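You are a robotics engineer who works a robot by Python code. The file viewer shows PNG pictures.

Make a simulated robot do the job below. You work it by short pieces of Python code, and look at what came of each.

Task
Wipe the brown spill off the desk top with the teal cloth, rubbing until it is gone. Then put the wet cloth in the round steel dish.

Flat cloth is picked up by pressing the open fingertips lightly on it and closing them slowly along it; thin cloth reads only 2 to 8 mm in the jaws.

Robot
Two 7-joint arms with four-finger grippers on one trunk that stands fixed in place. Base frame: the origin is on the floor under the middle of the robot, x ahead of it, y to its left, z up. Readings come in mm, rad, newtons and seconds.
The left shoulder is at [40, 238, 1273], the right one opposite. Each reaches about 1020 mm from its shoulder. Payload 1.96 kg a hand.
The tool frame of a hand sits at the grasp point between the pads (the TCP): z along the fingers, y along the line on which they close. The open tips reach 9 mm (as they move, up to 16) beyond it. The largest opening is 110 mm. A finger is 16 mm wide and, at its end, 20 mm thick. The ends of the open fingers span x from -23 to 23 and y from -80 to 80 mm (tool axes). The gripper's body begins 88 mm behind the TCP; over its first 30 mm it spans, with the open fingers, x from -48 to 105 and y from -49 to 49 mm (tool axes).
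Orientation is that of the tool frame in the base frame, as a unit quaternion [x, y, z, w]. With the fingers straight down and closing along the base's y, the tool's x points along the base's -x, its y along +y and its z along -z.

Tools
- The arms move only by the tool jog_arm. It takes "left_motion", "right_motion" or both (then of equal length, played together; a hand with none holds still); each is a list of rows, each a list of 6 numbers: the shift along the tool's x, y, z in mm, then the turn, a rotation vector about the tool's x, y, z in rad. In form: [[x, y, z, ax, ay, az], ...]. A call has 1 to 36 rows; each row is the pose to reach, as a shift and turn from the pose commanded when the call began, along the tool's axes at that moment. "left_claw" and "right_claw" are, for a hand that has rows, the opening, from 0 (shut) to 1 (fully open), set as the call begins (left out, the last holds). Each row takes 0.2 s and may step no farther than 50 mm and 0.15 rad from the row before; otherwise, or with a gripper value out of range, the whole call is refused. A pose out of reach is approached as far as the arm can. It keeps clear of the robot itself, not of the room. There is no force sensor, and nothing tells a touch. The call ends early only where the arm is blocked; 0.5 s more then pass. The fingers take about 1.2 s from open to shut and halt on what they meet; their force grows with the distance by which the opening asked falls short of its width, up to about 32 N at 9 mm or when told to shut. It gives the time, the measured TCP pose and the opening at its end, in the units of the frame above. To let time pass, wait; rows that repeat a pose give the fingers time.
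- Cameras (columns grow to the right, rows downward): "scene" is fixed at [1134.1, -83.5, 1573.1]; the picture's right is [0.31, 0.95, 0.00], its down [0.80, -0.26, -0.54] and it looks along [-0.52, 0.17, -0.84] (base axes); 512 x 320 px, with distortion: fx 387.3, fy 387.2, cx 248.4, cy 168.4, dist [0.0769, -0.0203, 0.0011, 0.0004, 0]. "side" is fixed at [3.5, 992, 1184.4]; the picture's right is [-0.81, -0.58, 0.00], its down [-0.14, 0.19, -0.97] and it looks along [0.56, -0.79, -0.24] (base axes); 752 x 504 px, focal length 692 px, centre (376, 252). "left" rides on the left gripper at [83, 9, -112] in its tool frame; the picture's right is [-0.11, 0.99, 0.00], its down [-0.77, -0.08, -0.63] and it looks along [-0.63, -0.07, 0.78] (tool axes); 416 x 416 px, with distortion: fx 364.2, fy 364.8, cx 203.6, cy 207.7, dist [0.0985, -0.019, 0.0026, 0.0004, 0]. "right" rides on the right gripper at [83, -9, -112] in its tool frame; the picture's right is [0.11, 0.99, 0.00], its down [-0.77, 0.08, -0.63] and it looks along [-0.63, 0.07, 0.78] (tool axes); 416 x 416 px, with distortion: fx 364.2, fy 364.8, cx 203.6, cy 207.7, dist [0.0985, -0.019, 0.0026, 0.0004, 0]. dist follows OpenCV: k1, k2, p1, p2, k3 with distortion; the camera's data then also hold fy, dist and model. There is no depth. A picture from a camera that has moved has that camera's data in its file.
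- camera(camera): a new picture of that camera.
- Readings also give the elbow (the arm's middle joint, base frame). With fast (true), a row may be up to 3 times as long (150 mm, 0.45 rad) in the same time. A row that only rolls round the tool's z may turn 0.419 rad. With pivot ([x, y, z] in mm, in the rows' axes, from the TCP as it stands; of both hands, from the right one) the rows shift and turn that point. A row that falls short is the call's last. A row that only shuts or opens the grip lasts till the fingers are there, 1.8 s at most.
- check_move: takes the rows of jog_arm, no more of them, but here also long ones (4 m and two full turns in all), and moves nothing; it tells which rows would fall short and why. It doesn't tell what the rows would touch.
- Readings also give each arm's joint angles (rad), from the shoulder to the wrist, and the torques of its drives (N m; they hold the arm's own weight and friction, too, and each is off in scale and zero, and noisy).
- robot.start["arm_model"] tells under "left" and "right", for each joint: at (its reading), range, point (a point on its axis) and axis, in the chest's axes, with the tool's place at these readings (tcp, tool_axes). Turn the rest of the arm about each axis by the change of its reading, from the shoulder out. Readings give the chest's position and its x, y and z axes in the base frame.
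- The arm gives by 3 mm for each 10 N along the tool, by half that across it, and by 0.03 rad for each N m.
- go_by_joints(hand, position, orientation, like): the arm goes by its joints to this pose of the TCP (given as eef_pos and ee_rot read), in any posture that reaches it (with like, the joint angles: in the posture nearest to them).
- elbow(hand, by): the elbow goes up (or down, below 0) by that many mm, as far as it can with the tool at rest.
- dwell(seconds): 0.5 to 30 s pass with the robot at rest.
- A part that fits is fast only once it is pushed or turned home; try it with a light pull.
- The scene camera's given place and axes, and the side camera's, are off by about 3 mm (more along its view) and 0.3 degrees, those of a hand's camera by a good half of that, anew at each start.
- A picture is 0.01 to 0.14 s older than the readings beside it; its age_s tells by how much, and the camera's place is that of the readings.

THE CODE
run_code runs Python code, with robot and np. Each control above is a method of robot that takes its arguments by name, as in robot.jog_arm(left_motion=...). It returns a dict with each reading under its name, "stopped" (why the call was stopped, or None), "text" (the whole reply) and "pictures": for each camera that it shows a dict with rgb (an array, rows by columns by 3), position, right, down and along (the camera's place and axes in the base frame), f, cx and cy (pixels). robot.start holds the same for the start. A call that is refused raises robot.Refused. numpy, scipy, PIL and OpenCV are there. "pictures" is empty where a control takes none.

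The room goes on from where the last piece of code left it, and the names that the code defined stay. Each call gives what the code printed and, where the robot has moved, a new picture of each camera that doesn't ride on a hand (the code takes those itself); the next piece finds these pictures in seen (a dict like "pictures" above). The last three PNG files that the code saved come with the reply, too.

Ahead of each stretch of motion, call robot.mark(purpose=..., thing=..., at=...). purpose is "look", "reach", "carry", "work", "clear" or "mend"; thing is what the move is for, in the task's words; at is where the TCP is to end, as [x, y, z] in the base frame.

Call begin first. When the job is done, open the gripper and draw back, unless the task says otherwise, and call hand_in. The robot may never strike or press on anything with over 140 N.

Request:
begin()

```text
The code runs in /workdir/runs/start0.
time_s: 0.0
left_eef_pos: [604.3, 340.9, 1043.6]
left_ee_rot: [-0.045, 0.999, 0.0, 0.0]
left_gripper_width: 110.0
left_joint angles: [1.299, 0.866, -1.166, 1.702, 2.217, -2.234, 1.672]
left_joint torques: [25.37, 2.97, 14.41, -1.28, -0.2, -0.29, 0.39]
left_elbow: [339.8, 555.2, 1202.8]
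right_eef_pos: [585.6, -168.1, 956.4]
right_ee_rot: [-0.045, 0.999, 0.0, 0.0]
right_gripper_width: 109.7
right_joint angles: [1.251, 0.602, -1.339, 1.761, 2.009, -2.046, 1.714]
right_joint torques: [30.34, 4.99, 12.89, 2.49, 0.2, -0.34, 0.08]
right_elbow: [408.2, -462.4, 1158.0]
chest position: [-0.3, -0.4, 1272.1]
chest axes: [[1.0, 0.0, 0.0], [0.0, 1.0, 0.0], [0.0, 0.0, 1.0]]
at 0 s; pictures: scene, side
```

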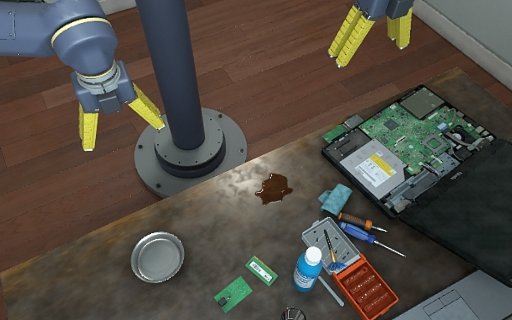

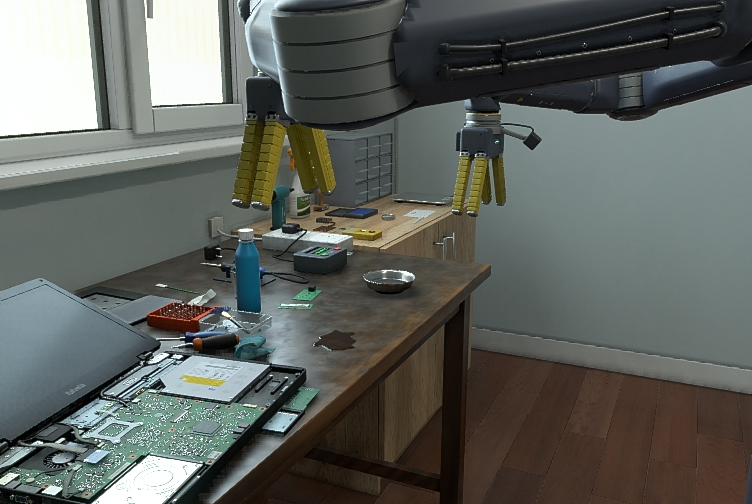

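```python
import cv2, json
from PIL import Image
print(robot.start.keys())
print({k:v for k,v in robot.start.items() if k not in('pictures','text')})
P={}
for c in ['scene','side','left','right']:
    r=robot.camera(camera=c)
    p=r['pictures'][c]; P[c]=p
    print(c,{k:v for k,v in p.items() if k!='rgb'})
def save(p,name,box=None,s=2):
    im=Image.fromarray(np.asarray(p['rgb']).astype('uint8'))
    if box: im=im.crop(box)
    im=im.resize((int(im.width*s),int(im.height*s)),Image.BICUBIC); im.save(name)
save(P['left'],'l.png');save(P['right'],'r.png');save(P['scene'],'s.png',(200,130,420,320),5)
```

```text
dict_keys(['stopped', 'text', 'time_s', 'left_eef_pos', 'left_ee_rot', 'left_gripper_width', 'left_joint angles', 'left_joint torques', 'left_elbow', 'right_eef_pos', 'right_ee_rot', 'right_gripper_width', 'right_joint angles', 'right_joint torques', 'right_elbow', 'chest position', 'chest axes', 'pictures', 'arm_model'])
{'stopped': None, 'time_s': 0.0, 'left_eef_pos': [604.3, 340.9, 1043.6], 'left_ee_rot': [-0.045, 0.999, 0.0, 0.0], 'left_gripper_width': 110.0, 'left_joint angles': [1.299, 0.866, -1.166, 1.702, 2.217, -2.234, 1.672], 'left_joint torques': [25.37, 2.97, 14.41, -1.28, -0.2, -0.29, 0.39], 'left_elbow': [339.8, 555.2, 1202.8], 'right_eef_pos': [585.6, -168.1, 956.4], 'right_ee_rot': [-0.045, 0.999, 0.0, 0.0], 'right_gripper_width': 109.7, 'right_joint angles': [1.251, 0.602, -1.339, 1.761, 2.009, -2.046, 1.714], 'right_joint torques': [30.34, 4.99, 12.89, 2.49, 0.2, -0.34, 0.08], 'right_elbow': [408.2, -462.4, 1158.0], 'chest position': [-0.3, -0.4, 1272.1], 'chest axes': [[1.0, 0.0, 0.0], [0.0, 1.0, 0.0], [0.0, 0.0, 1.0]], 'arm_model': {'left': {'at': [1.298, 0.86499, -1.16623, 1.70152, 2.21587, -2.23367, 1.6715], 'range': [[-1.15192, 2.96706], [-0.40143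, 2.56563], [-2.56563, 2.56563], [0.03491, 2.51327], [-2.86234, 2.86234], [-2.86234, 2.86234], [-3.00197, 3.00197]], 'point': [[40.0, 161.1, 0.0], [40.0, 238.3, 0.0], [122.9, 339.3, -23.2], [342.2, 555.4, -71.0], [442.1, 501.9, -52.7], [603.7, 340.6, -3.2], [603.7, 340.6, -58.2]], 'axis': [[0.0, -1.0, 0.0], [0.2694, 0.0, 0.963], [-0.6247, -0.7611, 0.1748], [0.0409, -0.2554, -0.966], [-0.6918, 0.6904, -0.2118], [-0.8661, 0.0099, 0.4997], [-0.0005, 0.0002, 1.0]], 'slides': [False, False, False, False, False, False, False], 'tcp': [603.8, 340.6, -231.1], 'tool_axes': [[-0.996, -0.0893, -0.0005], [-0.0893, 0.996, -0.0002], [0.0005, -0.0002, -1.0]]}, 'right': {'at': [1.2521, 0.60196, -1.33902, 1.76034, 2.0087, -2.04622, 1.71461], 'range': [[-1.15192, 2.96706], [-0.40143, 2.56563], [-2.56563, 2.56563], [0.03491, 2.51327], [-2.86234, 2.86234], [-2.86234, 2.86234], [-3.00197, 3.00197]], 'point': [[40.0, -161.1, 0.0], [40.0, -238.3, 0.0], [143.9, -313.5, -34.3], [406.1, -462.4, -112.8], [483.3, -377.5, -110.6], [585.4, -168.5, -88.8], [585.4, -168.5, -143.8]], 'axis': [[0.0, -1.0, 0.0], [-0.3133, 0.0, -0.9497], [0.7827, -0.5663, -0.2582], [0.1814, -0.1893, 0.965], [0.4372, 0.8945, 0.0932], [0.8429, 0.1992, -0.4998], [0.0004, 0.0, -1.0]], 'slides': [False, False, False, False, False, False, False], 'tcp': [585.5, -168.5, -316.7], 'tool_axes': [[-0.9961, -0.0881, -0.0004], [-0.0881, 0.9961, 0.0], [0.0004, 0.0, -1.0]]}}}
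scene {'position': array([1134.1,  -83.5, 1573.1]), 'right': array([0.308 , 0.9514, 0.    ]), 'down': array([ 0.7997, -0.2589, -0.5417]), 'along': array([-0.5154,  0.1668, -0.8406]), 'f': 387.3, 'cx': 248.4, 'cy': 168.4, 'fy': 387.2, 'dist': array([ 0.0769, -0.0203,  0.0011,  0.0004,  0.    ]), 'model': 'radial', 'age_s': 0.11}
side {'position': array([   3.5,  992. , 1184.4]), 'right': array([-0.815 , -0.5794,  0.    ]), 'down': array([-0.1375,  0.1934, -0.9714]), 'along': array([ 0.5629, -0.7917, -0.2374]), 'f': 692.4, 'cx': 376.0, 'cy': 252.0, 'age_s': 0.089}
left {'position': array([ 520.2,  341.7, 1154.8]), 'right': array([ 1.740e-02,  9.999e-01, -6.000e-04]), 'down': array([ 0.7765, -0.0131,  0.63  ]), 'along': array([ 0.6299, -0.0113, -0.7766]), 'f': 364.2, 'cx': 203.6, 'cy': 207.7, 'fy': 364.8, 'dist': array([ 0.0985, -0.019 ,  0.0026,  0.0004,  0.    ]), 'model': 'radial', 'age_s': 0.046}
right {'position': array([ 502.9, -184. , 1067.7]), 'right': array([-1.945e-01,  9.809e-01, -7.000e-04]), 'down': array([0.7607, 0.1513, 0.6312]), 'along': array([ 0.6193,  0.1223, -0.7756]), 'f': 364.2, 'cx': 203.6, 'cy': 207.7, 'fy': 364.8, 'dist': array([ 0.0985, -0.019 ,  0.0026,  0.0004,  0.    ]), 'model': 'radial', 'age_s': 0.033}
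at 0 s; pictures: l.png, r.png, s.png
```

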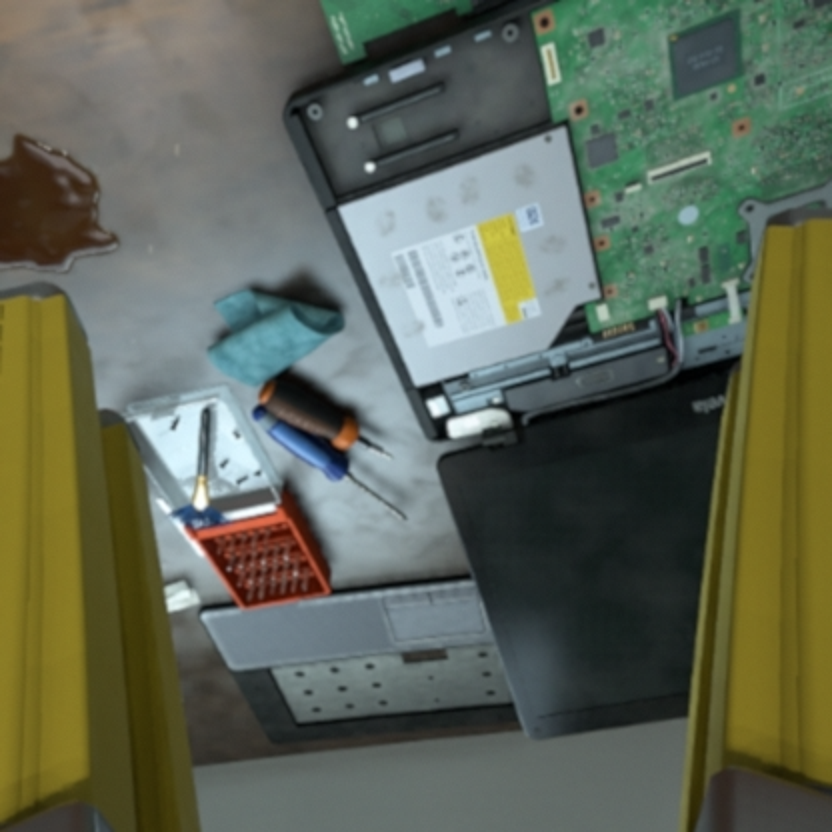

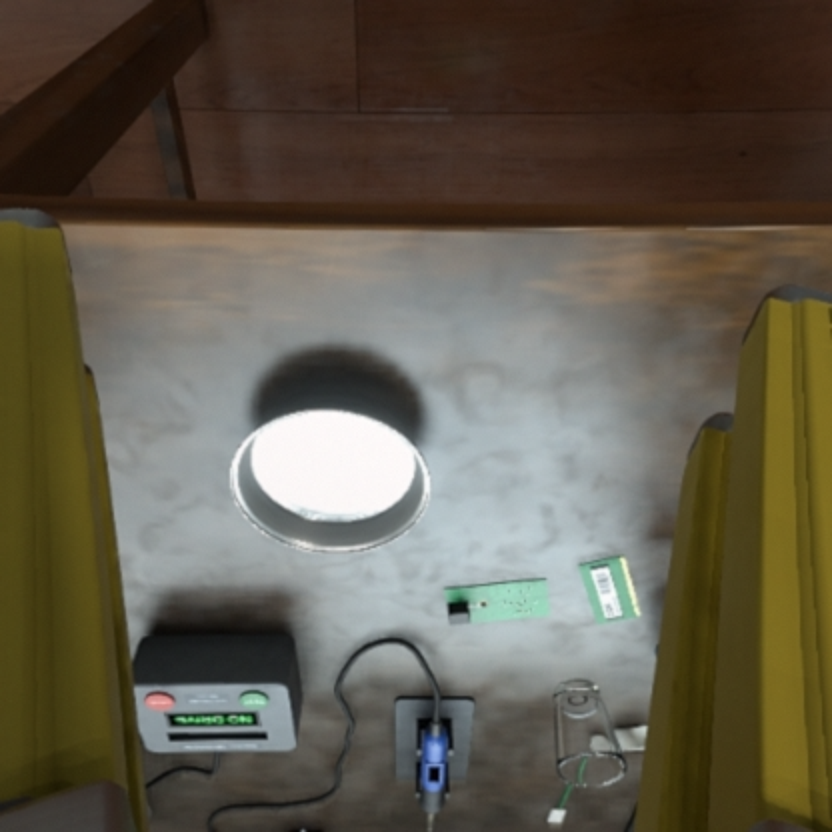

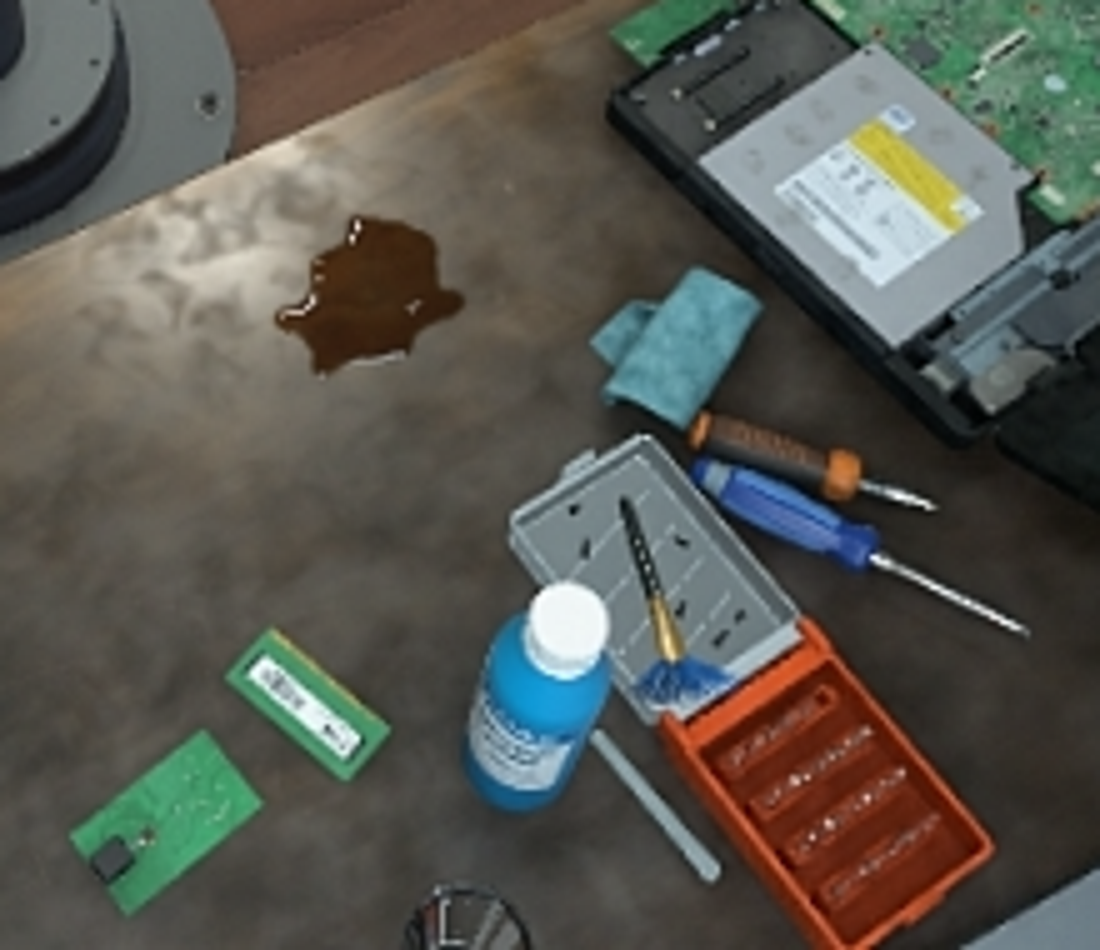

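```python
def ray(p,u,v):
    K=np.array([[p['f'],0,p['cx']],[0,p.get('fy',p['f']),p['cy']],[0,0,1]])
    d=np.asarray(p.get('dist',np.zeros(5)),float)
    x,y=cv2.undistortPoints(np.array([[[u,v]]],float),K,d)[0,0]
    r=x*np.asarray(p['right'])+y*np.asarray(p['down'])+np.asarray(p['along'])
    return np.asarray(p['position'],float),r/np.linalg.norm(r)
def onz(p,u,v,z):
    o,r=ray(p,u,v); return o+r*(z-o[2])/r[2]
def tri(*obs):
    A=np.zeros((3,3));b=np.zeros(3);L=[]
    for p,u,v in obs:
        o,r=ray(p,u,v);M=np.eye(3)-np.outer(r,r);A+=M;b+=M@o;L.append((o,M))
    X=np.linalg.solve(A,b); return X.round(1),[round(float(np.linalg.norm(M@(X-o))),1) for o,M in L]
def proj(p,X):
    X=np.atleast_2d(X)-np.asarray(p['position']);R=np.array([p['right'],p['down'],p['along']])
    K=np.array([[p['f'],0,p['cx']],[0,p.get('fy',p['f']),p['cy']],[0,0,1]])
    return cv2.projectPoints((X@R.T).astype(float),np.zeros(3),np.zeros(3),K,np.asarray(p.get('dist',np.zeros(5)),float))[0][:,0]
save(P['side'],'sd.png',(150,280,400,400),5)
save(P['left'],'l.png',(0,50,220,280),5)
save(P['scene'],'s.png',(300,165,390,255),11)
```

```text
at 0 s; pictures: sd.png, l.png, s.png
```

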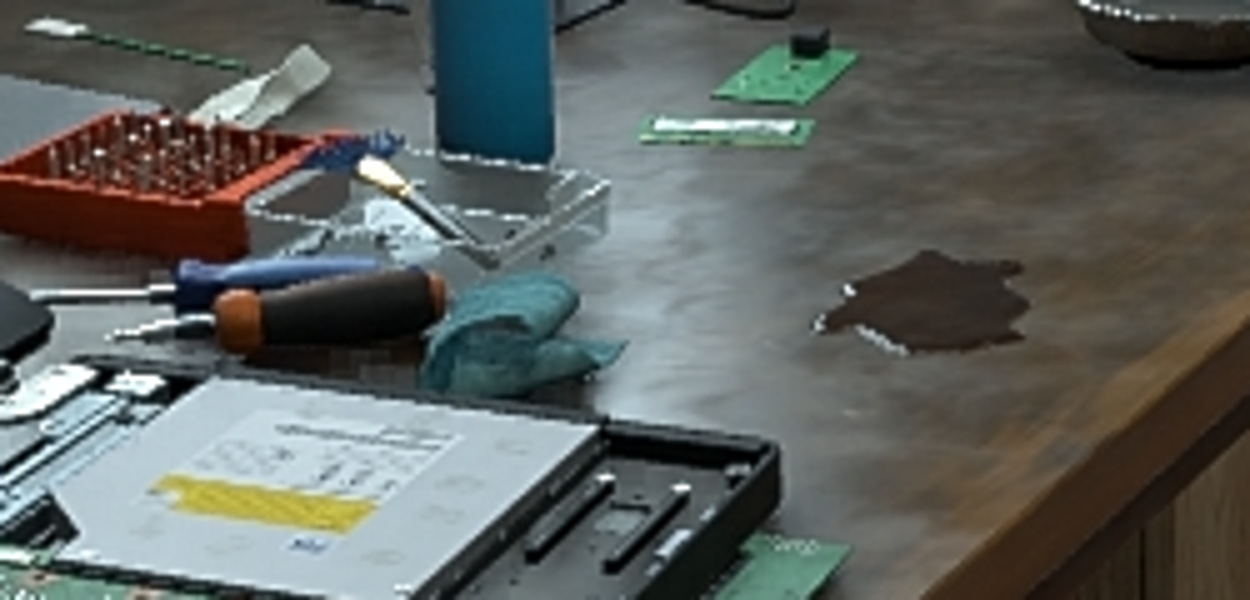

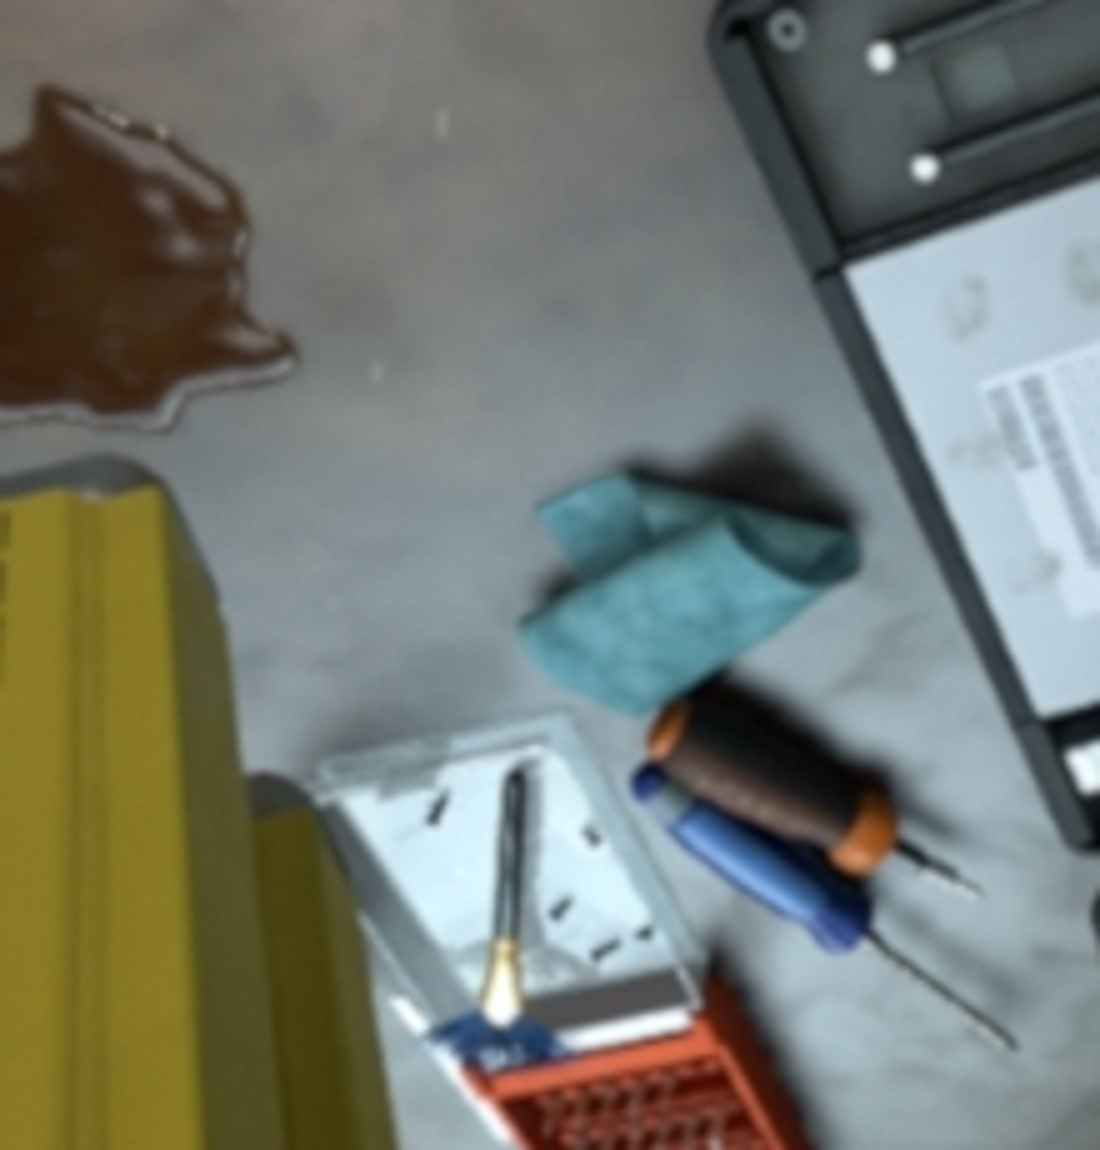

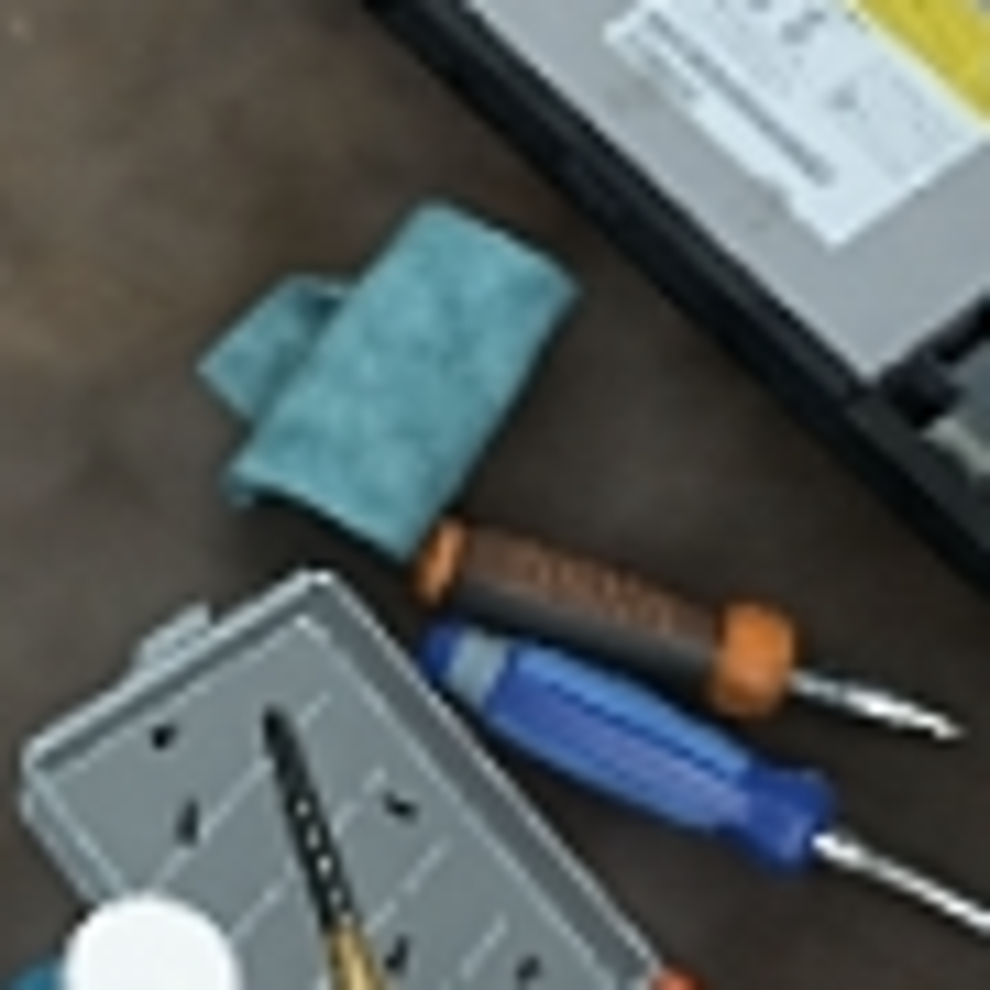

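```python
S=lambda u,v:(P['scene'],200+u/5-.5,130+v/5-.5)
S2=lambda u,v:(P['scene'],300+u/11-.5,165+v/11-.5)
L=lambda u,v:(P['left'],u/5-.5,50+v/5-.5)
D=lambda u,v:(P['side'],150+u/5-.5,280+v/5-.5)
Rr=lambda u,v:(P['right'],u/2-.5,v/2-.5)
print('spill tip right',tri(S(465,300),L(298,358)),tri(S(465,300),L(298,358),D(905,352)))
print('spill tip near',tri(S(357,215),L(45,85)),tri(S(357,215),L(45,85),D(1025,340)))
print('spill far',tri(S(410,355),L(168,430),D(815,328)))
print('crumb',tri(S(509,186),L(443,123),D(850,412)))
print('ram corner',tri(S(272,628),Rr(622,555),D(812,142)))
print('ram corner',tri(S(228,677),Rr(580,563),D(815,121)))
print('pcb corner',tri(S(205,731),Rr(546,578),D(805,104)))
print('blue tip',tri(S(1030,636),L(1017,1048)))
print('orange tip',tri(S2(960,735),L(982,895),D(108,338)))
print('flap corner',tri(S2(197,372),L(535,510),D(626,343)))
print('flap corner2',tri(S2(295,277),L(625,473)))
print('top corner A',tri(S2(432,202),L(728,516)))
print('corner B',tri(S2(578,290),L(858,565)))
print('corner C',tri(S2(228,478),L(520,630)))
print('corner D',tri(S2(402,558),L(640,714)))
print('orange butt',tri(S2(432,560),L(665,730),D(440,295)))
print('tray corner',tri(S2(318,573),L(565,715)))
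print('tray corner2',tri(S2(25,760),L(318,768),D(608,185)))
print('laptop corner',tri(S(612,100),L(718,20),D(775,445)))
print('dvd corner',tri(S(700,160),L(845,265),D(600,425)))
print('dvd corner',tri(S(897,345),L(1043,720),D(215,378)))
print('bottle cap',tri(S(568,615),(P['side'],246,231)))
```

```text
spill tip right (array([717.2, 164.9, 743.4]), [0.5, 0.5]) (array([710.3, 159.5, 746.4]), [9.7, 8.1, 17.5])
spill tip near (array([654.4, 130.3, 744.6]), [1.2, 1.2]) (array([656.8, 131. , 752.5]), [3.1, 5.6, 4.7])
spill far (array([740.2, 131. , 742.9]), [3.3, 5.3, 8.6])
crumb (array([664.4, 211.3, 752.2]), [3.6, 5.8, 5.3])
ram corner (array([846.3,  22.1, 755. ]), [4.5, 6.2, 5.0])
ram corner (array([862. ,  -1.1, 754.1]), [4.4, 7.2, 5.6])
pcb corner (array([881.6, -17.6, 753.5]), [3.8, 6.7, 5.3])
blue tip (array([952.3, 333. , 752.6]), [0.1, 0.1])
orange tip (array([887.5, 322.3, 760.3]), [2.9, 6.5, 6.0])
flap corner (array([760.3, 212.7, 752.9]), [3.2, 6.3, 5.8])
flap corner2 (array([745.7, 240.1, 749.9]), [1.4, 1.4])
top corner A (array([746.8, 268.1, 769.6]), [1.6, 1.6])
corner B (array([770. , 296.1, 754.4]), [0.8, 0.8])
corner C (array([788.9, 205.5, 753.7]), [0.3, 0.3])
corner D (array([817.2, 232.7, 753.4]), [0.5, 0.5])
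orange butt (array([821.6, 237.6, 763.8]), [3.2, 6.1, 5.8])
tray corner (array([815.7, 213.3, 755.6]), [0.8, 0.8])
tray corner2 (array([836.7, 140.2, 767.1]), [5.1, 11.3, 10.6])
laptop corner (array([639.6, 275.6, 768.7]), [4.8, 6.8, 5.9])
dvd corner (array([688.9, 298.8, 771.7]), [3.7, 5.9, 5.1])
dvd corner (array([812.8, 340.7, 771.6]), [2.7, 4.9, 4.6])
bottle cap (array([934. , 101.4, 915.6]), [0.4, 0.4])
at 0 s; pictures: none, as the robot has not moved
```

```python
from scipy.spatial.transform import Rotation as Rot
from scipy.optimize import least_squares
def topview(p,z,x0,x1,y0,y1,s=3,grid=50):
    xs=np.arange(x0,x1,1/s);ys=np.arange(y0,y1,1/s)
    X,Y=np.meshgrid(xs,ys,indexing='ij')
    W=np.stack([X,Y,np.full_like(X,z)],-1).reshape(-1,3)
    C=(W-np.asarray(p['position']))@np.array([p['right'],p['down'],p['along']]).T
    x=C[:,0]/C[:,2];y=C[:,1]/C[:,2];d=np.asarray(p.get('dist',np.zeros(5)));r2=x*x+y*y
    k=1+d[0]*r2+d[1]*r2*r2
    xd=x*k+2*d[2]*x*y+d[3]*(r2+2*x*x);yd=y*k+d[2]*(r2+2*y*y)+2*d[3]*x*y
    u=(p['f']*xd+p['cx']);v=(p.get('fy',p['f'])*yd+p['cy'])
    bad=(r2>1.5)|(C[:,2]<=0);u[bad]=-10
    im=cv2.remap(np.ascontiguousarray(p['rgb']).astype('uint8'),u.reshape(X.shape).astype('float32'),v.reshape(X.shape).astype('float32'),cv2.INTER_CUBIC)
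    if grid:
        ov=im.copy()
        for gx in range(int(np.ceil(x0/grid)*grid),int(x1),grid):
            r=int((gx-x0)*s);cv2.line(ov,(0,r),(im.shape[1],r),(255,255,0),1);cv2.putText(im,str(gx),(2,r-2),0,.45,(255,255,0),1)
        for gy in range(int(np.ceil(y0/grid)*grid),int(y1),grid):
            c=int((gy-y0)*s);cv2.line(ov,(c,0),(c,im.shape[0]),(255,255,0),1);cv2.putText(im,str(gy),(c+2,12),0,.45,(255,255,0),1)
        im=cv2.addWeighted(ov,.3,im,.7,0)
    return im
Image.fromarray(topview(P['scene'],746,530,980,-320,380,2)).save('t1.png')
Image.fromarray(topview(P['left'],746,620,900,100,380,3.5)).save('t2.png')
Image.fromarray(topview(P['right'],746,530,980,-320,100,2)).save('t3.png')
print('ram',tri(S(272,628),Rr(622,555)),tri(S(228,677),Rr(580,563)),tri(S(205,731),Rr(546,578)),tri(S(390,733),Rr(640,617)))
def orient(az,lean,laz):
    # az: heading of tool y (deg); lean (deg) of fingers toward heading laz
    a=np.radians(az);y=np.array([np.cos(a),np.sin(a),0]);z=np.array([0,0,-1.]);R0=np.stack([np.cross(y,z),y,z],1)
    l=np.radians(laz);ax=np.cross(z,[np.cos(l),np.sin(l),0])
    return Rot.from_rotvec(ax*np.radians(lean)).as_matrix()@R0
def row(p0,R0,p,R):
    return list(R0.T@(np.asarray(p,float)-p0))+list(Rot.from_matrix(R0.T@R).as_rotvec())
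p0=np.array(robot.start['left_eef_pos']);R0=Rot.from_quat(robot.start['left_ee_rot']).as_matrix()
for lean,laz in [(0,0),(5,0),(8,0),(10,-54),(15,-54),(10,-20)]:
    R=orient(36,lean,laz)
    r=robot.check_move(left_motion=[row(p0,R0,[770,255,850],R),row(p0,R0,[775,255,760],R)])
    print(lean,laz,r['text'])
```

```text
ram (array([846.9,  24.6, 747.3]), [3.1, 3.1]) (array([8.614e+02, 3.000e-01, 7.464e+02]), [3.9, 3.9]) (array([881.1, -16.5, 746.4]), [3.5, 3.5]) (array([906. ,  59.1, 748.2]), [4.3, 4.3])
0 0 every row is in reach
5 0 every row is in reach
8 0 every row is in reach
10 -54 every row is in reach
15 -54 every row is in reach
10 -20 every row is in reach
at 0 s; pictures: scene, side, t1.png, t2.png, t3.png
```

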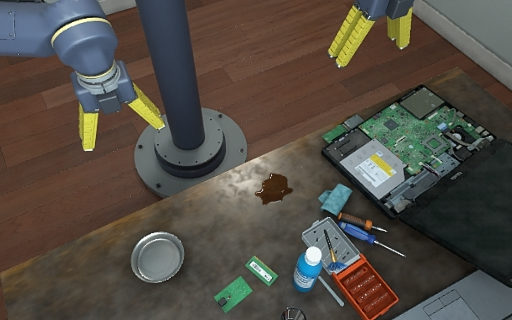

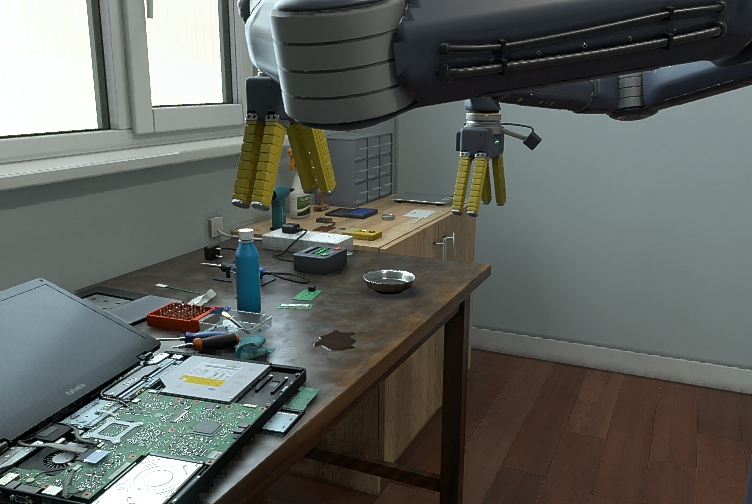

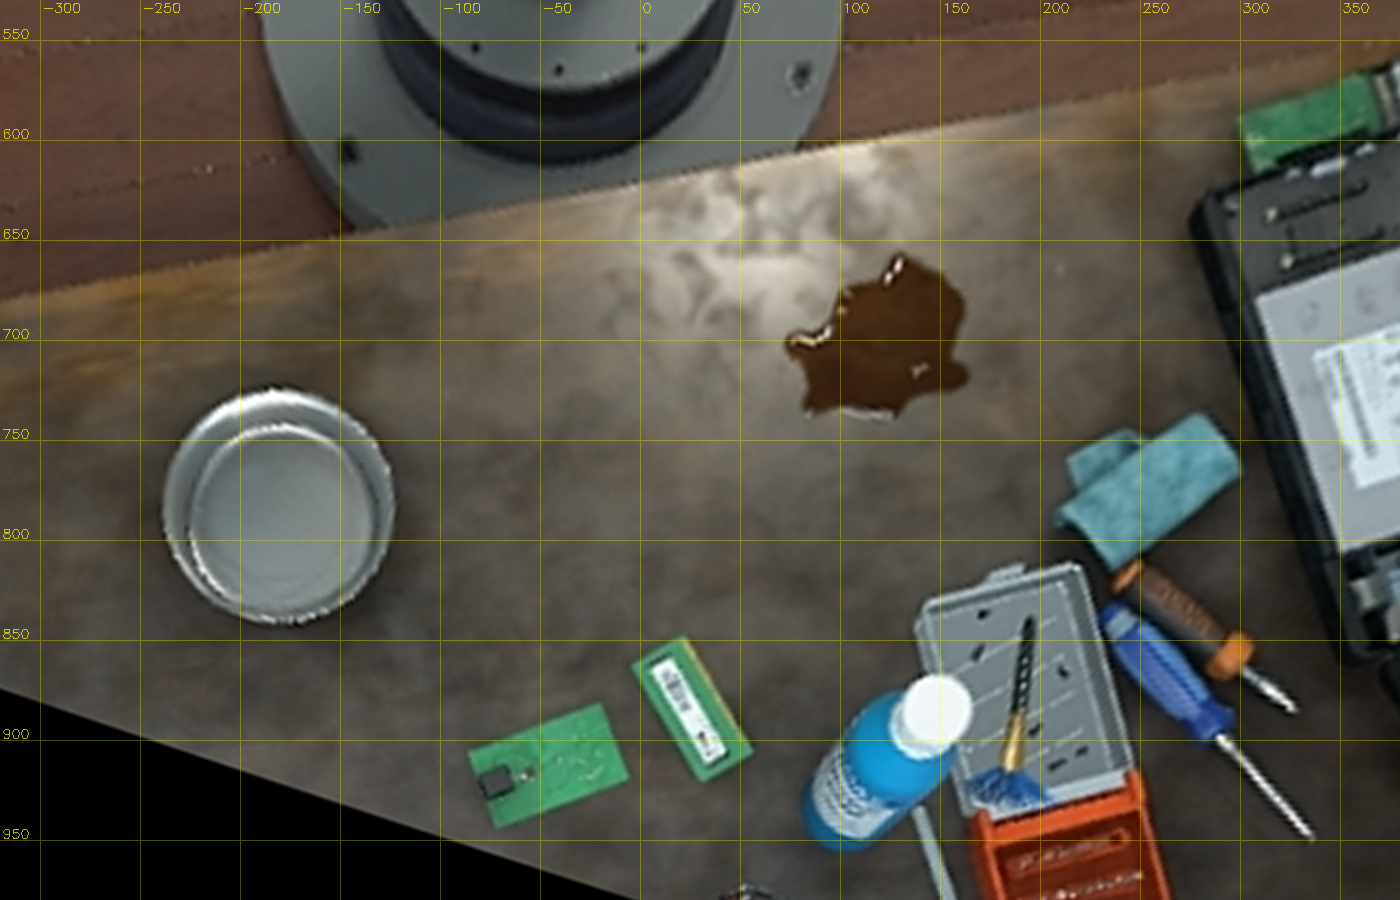

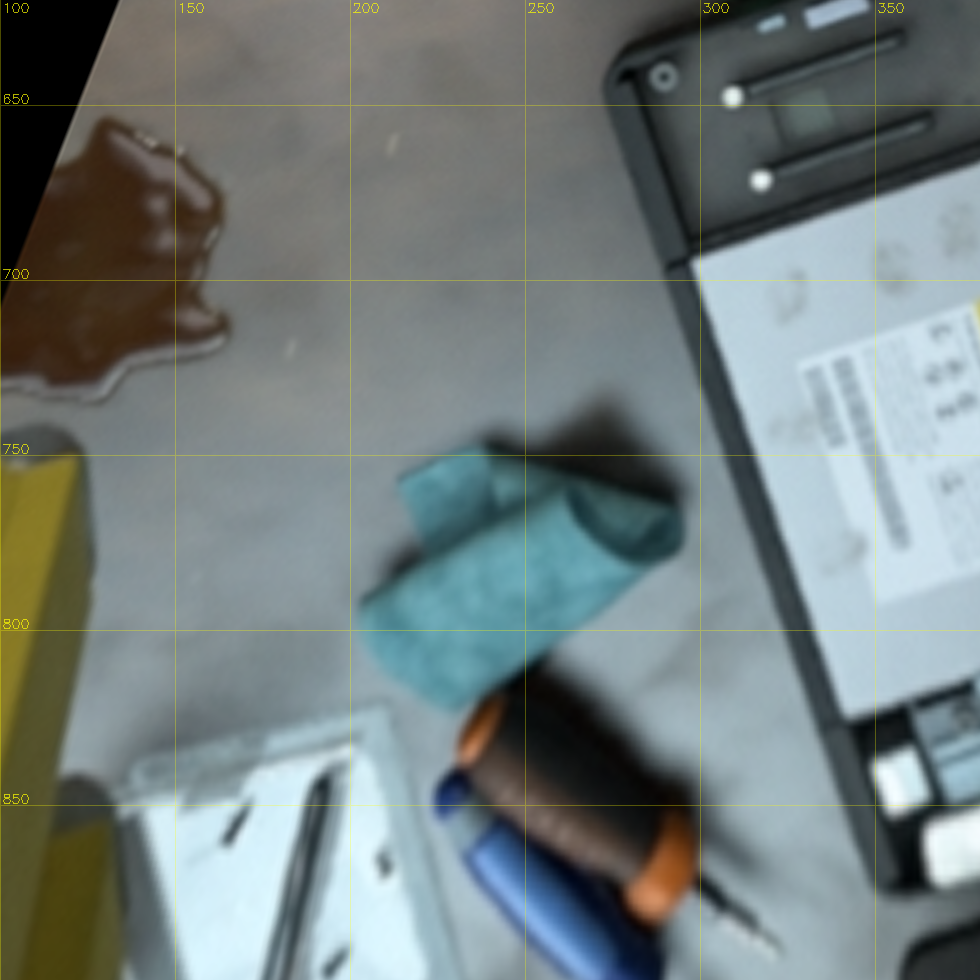

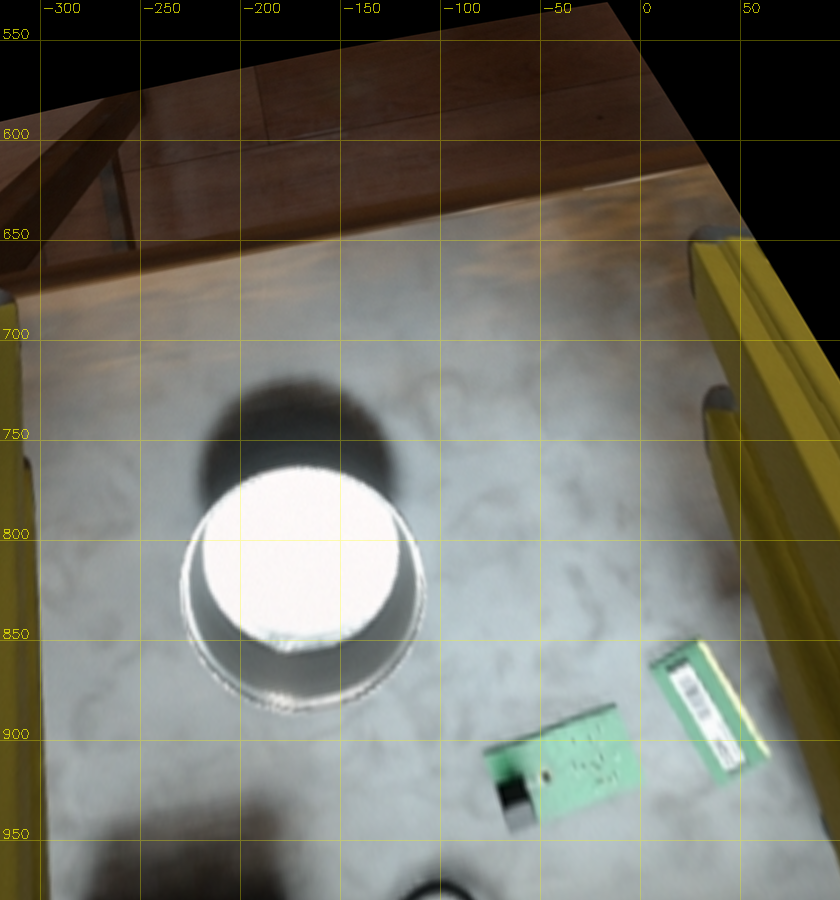

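```python
from scipy.spatial.transform import Slerp
from scipy.interpolate import CubicSpline
cmd={'left':(p0.copy(),R0.copy()),'right':(np.array(robot.start['right_eef_pos']),Rot.from_quat(robot.start['right_ee_rot']).as_matrix())}
def ease(n):
    t=np.arange(1,n+1)/n; return t*t*(3-2*t)
def path(hand,wps,n,prof=None):
    # smooth path from the commanded pose through waypoints [(p,R),...]
    pc,Rc=cmd[hand];ps=np.array([pc]+[np.asarray(w[0],float) for w in wps]);Rs=Rot.from_matrix([Rc]+[w[1] for w in wps])
    d=np.linalg.norm(np.diff(ps,axis=0),axis=1)+1e-6;s=np.r_[0,np.cumsum(d)]/d.sum();s[-1]=1
    t=np.clip(ease(n) if prof is None else prof,0,1)
    pp=CubicSpline(s,ps,bc_type='natural')(t);RR=Slerp(s,Rs)(t).as_matrix()
    return list(zip(pp,RR))
log=[]
def go(left=None,right=None,lc=None,rc=None,check=False):
    kw={}
    for h,ps,c in(('left',left,lc),('right',right,rc)):
        if ps is None: continue
        kw[h+'_motion']=[[float(x) for x in row(*cmd[h],p,R)] for p,R in ps]
        if c is not None and not check: kw[h+'_claw']=c
    if check: return robot.check_move(**kw)['text']
    r=robot.jog_arm(**kw)
    for h,ps in(('left',left),('right',right)):
        if ps is None: continue
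        cmd[h]=(np.array(ps[-1][0],float),ps[-1][1])
        e=np.array(r[h+'_eef_pos'])-cmd[h][0];er=Rot.from_matrix(Rot.from_quat(r[h+'_ee_rot']).as_matrix()@cmd[h][1].T).as_rotvec()
        print(h,'t',r['time_s'],'pos',r[h+'_eef_pos'],'err',e.round(1),'rot err',er.round(3),'w',r[h+'_gripper_width'],'stopped',r['stopped'])
        print('   q',r[h+'_joint angles'],'tau',r[h+'_joint torques'],'elbow',r[h+'_elbow'])
    log.append(r);return r
def cam(c='left'):
    return robot.camera(camera=c)['pictures'][c]
Rg=orient(33,4,-20)
ps=path('left',[([735,272,925],orient(48,3,-20)),([768,260,835],Rg)],12)
print(go(ps,check=True))
robot.mark(purpose='reach',thing='teal cloth',at=[768,260,835])
r=go(ps,lc=0.6)
L1=cam();save(L1,'l.png',s=2.5)
Image.fromarray(topview(L1,755,700,880,170,350,5,grid=20)).save('t2.png')
```

```text
every row is in reach
Traceback (most recent call last):
  File "code5", line 36, in <module>
    r=go(ps,lc=0.6)
  File "code5", line 22, in go
    r=robot.jog_arm(**kw)
Refused: row 6 steps farther than a row can; nothing moved
at 0 s; pictures: scene, side
```

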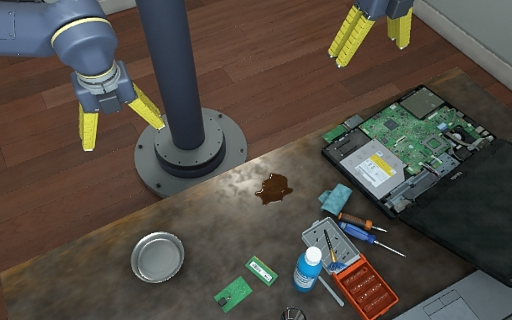

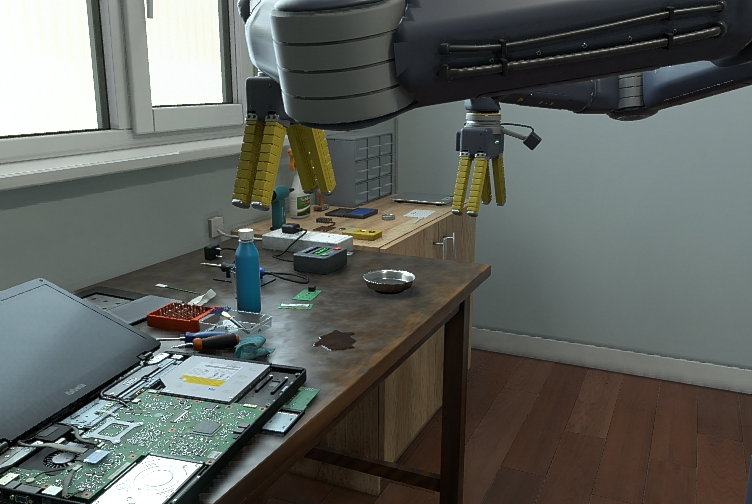

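```python
ps=path('left',[([735,272,925],orient(51,3,-20)),([768,260,835],Rg)],14)
robot.mark(purpose='reach',thing='teal cloth',at=[768,260,835])
r=go(ps,lc=0.6)
L1=cam();save(L1,'l.png',s=2.5)
Image.fromarray(topview(L1,755,700,880,170,350,5,grid=20)).save('t2.png')
```

```text
left t 3.2 pos [767.1, 259.1, 834.0] err [-0.9 -0.9 -1. ] rot err [ 0.003  0.002 -0.002] w 67.0 stopped None
   q [1.052, 0.332, -0.902, 0.855, 1.468, -1.824, -0.068] tau [31.36, 1.5, 7.52, 1.83, -0.4, -0.14, 0.38] elbow [422.4, 356.0, 1079.9]
at 3 s; pictures: scene, side, l.png, t2.png
```

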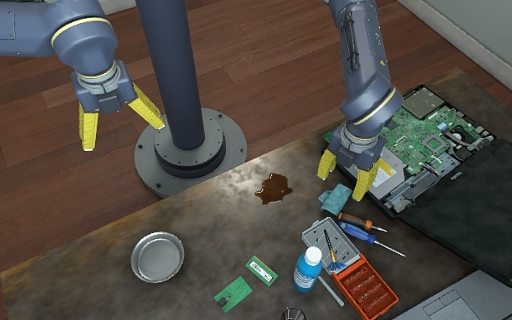

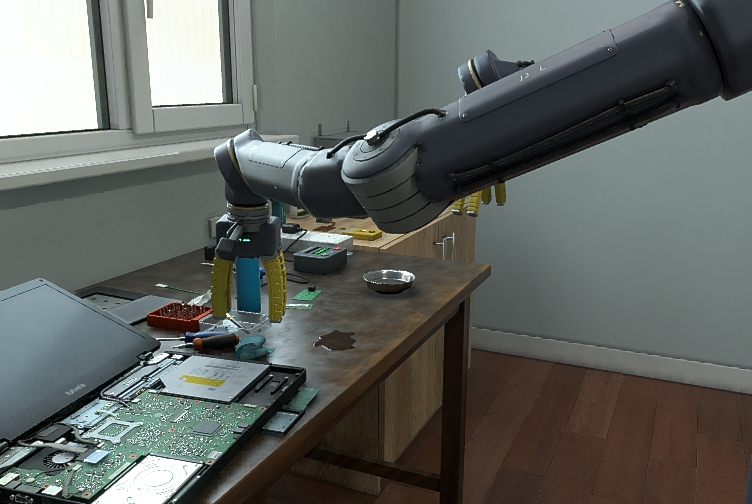

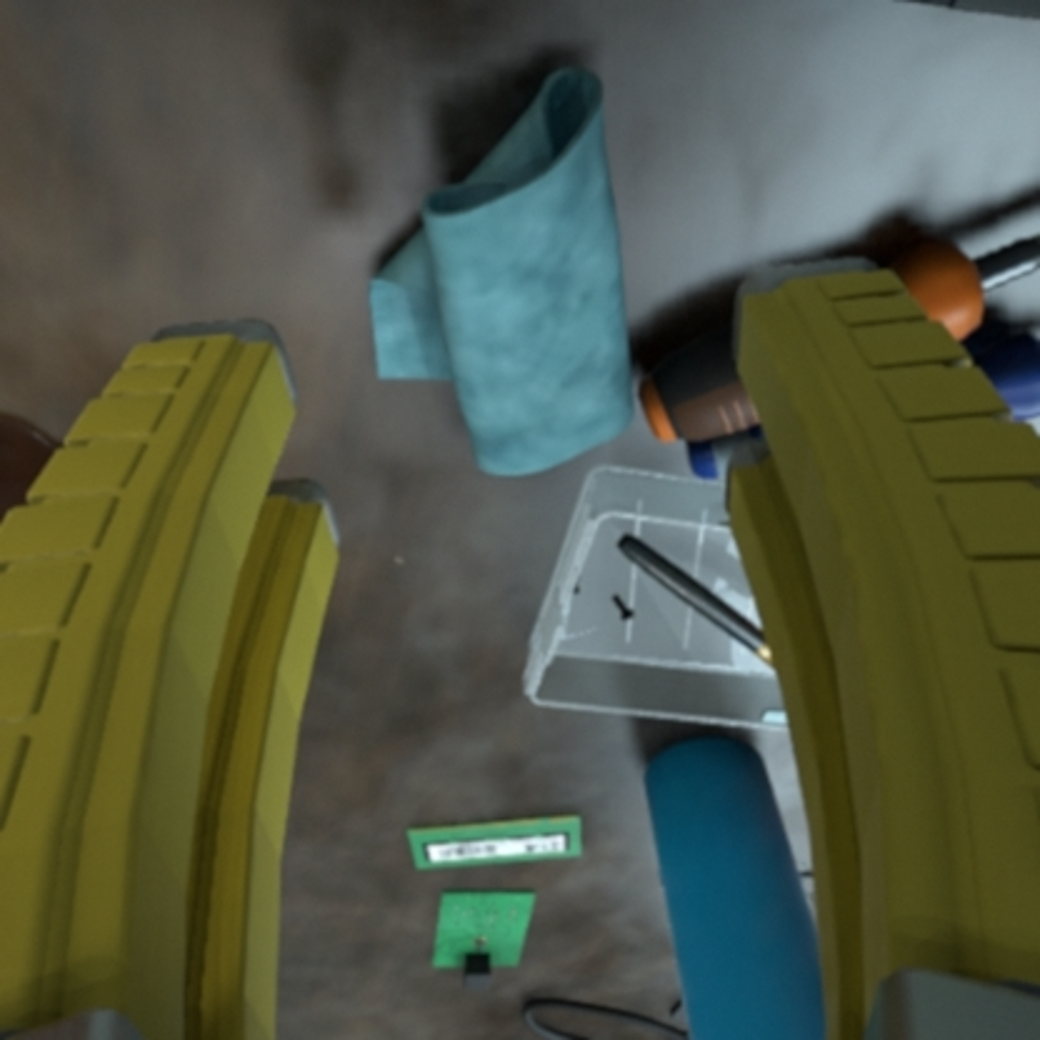

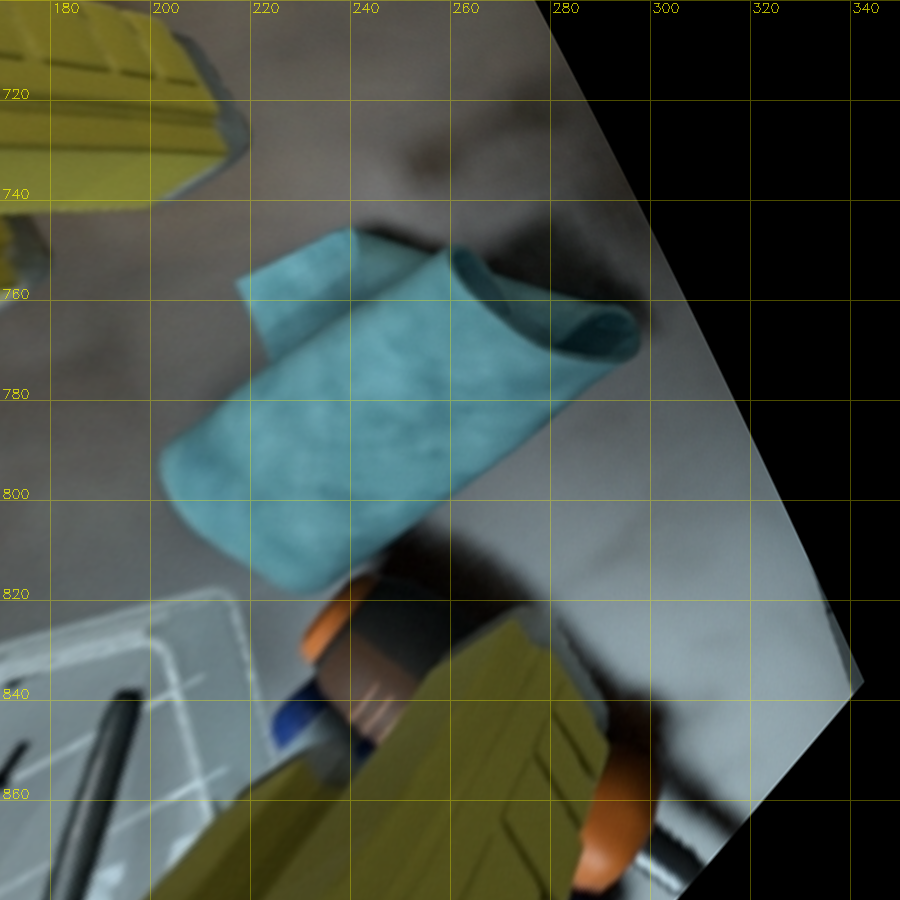

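```python
save(L1,'l.png',(130,0,416,220),4)
save(L1,'l2.png',(130,170,330,416),4.5)
sd=cam('side');save(sd,'sd.png',(180,240,360,380),6)
```

```text
at 3 s; pictures: l.png, l2.png, sd.png
```

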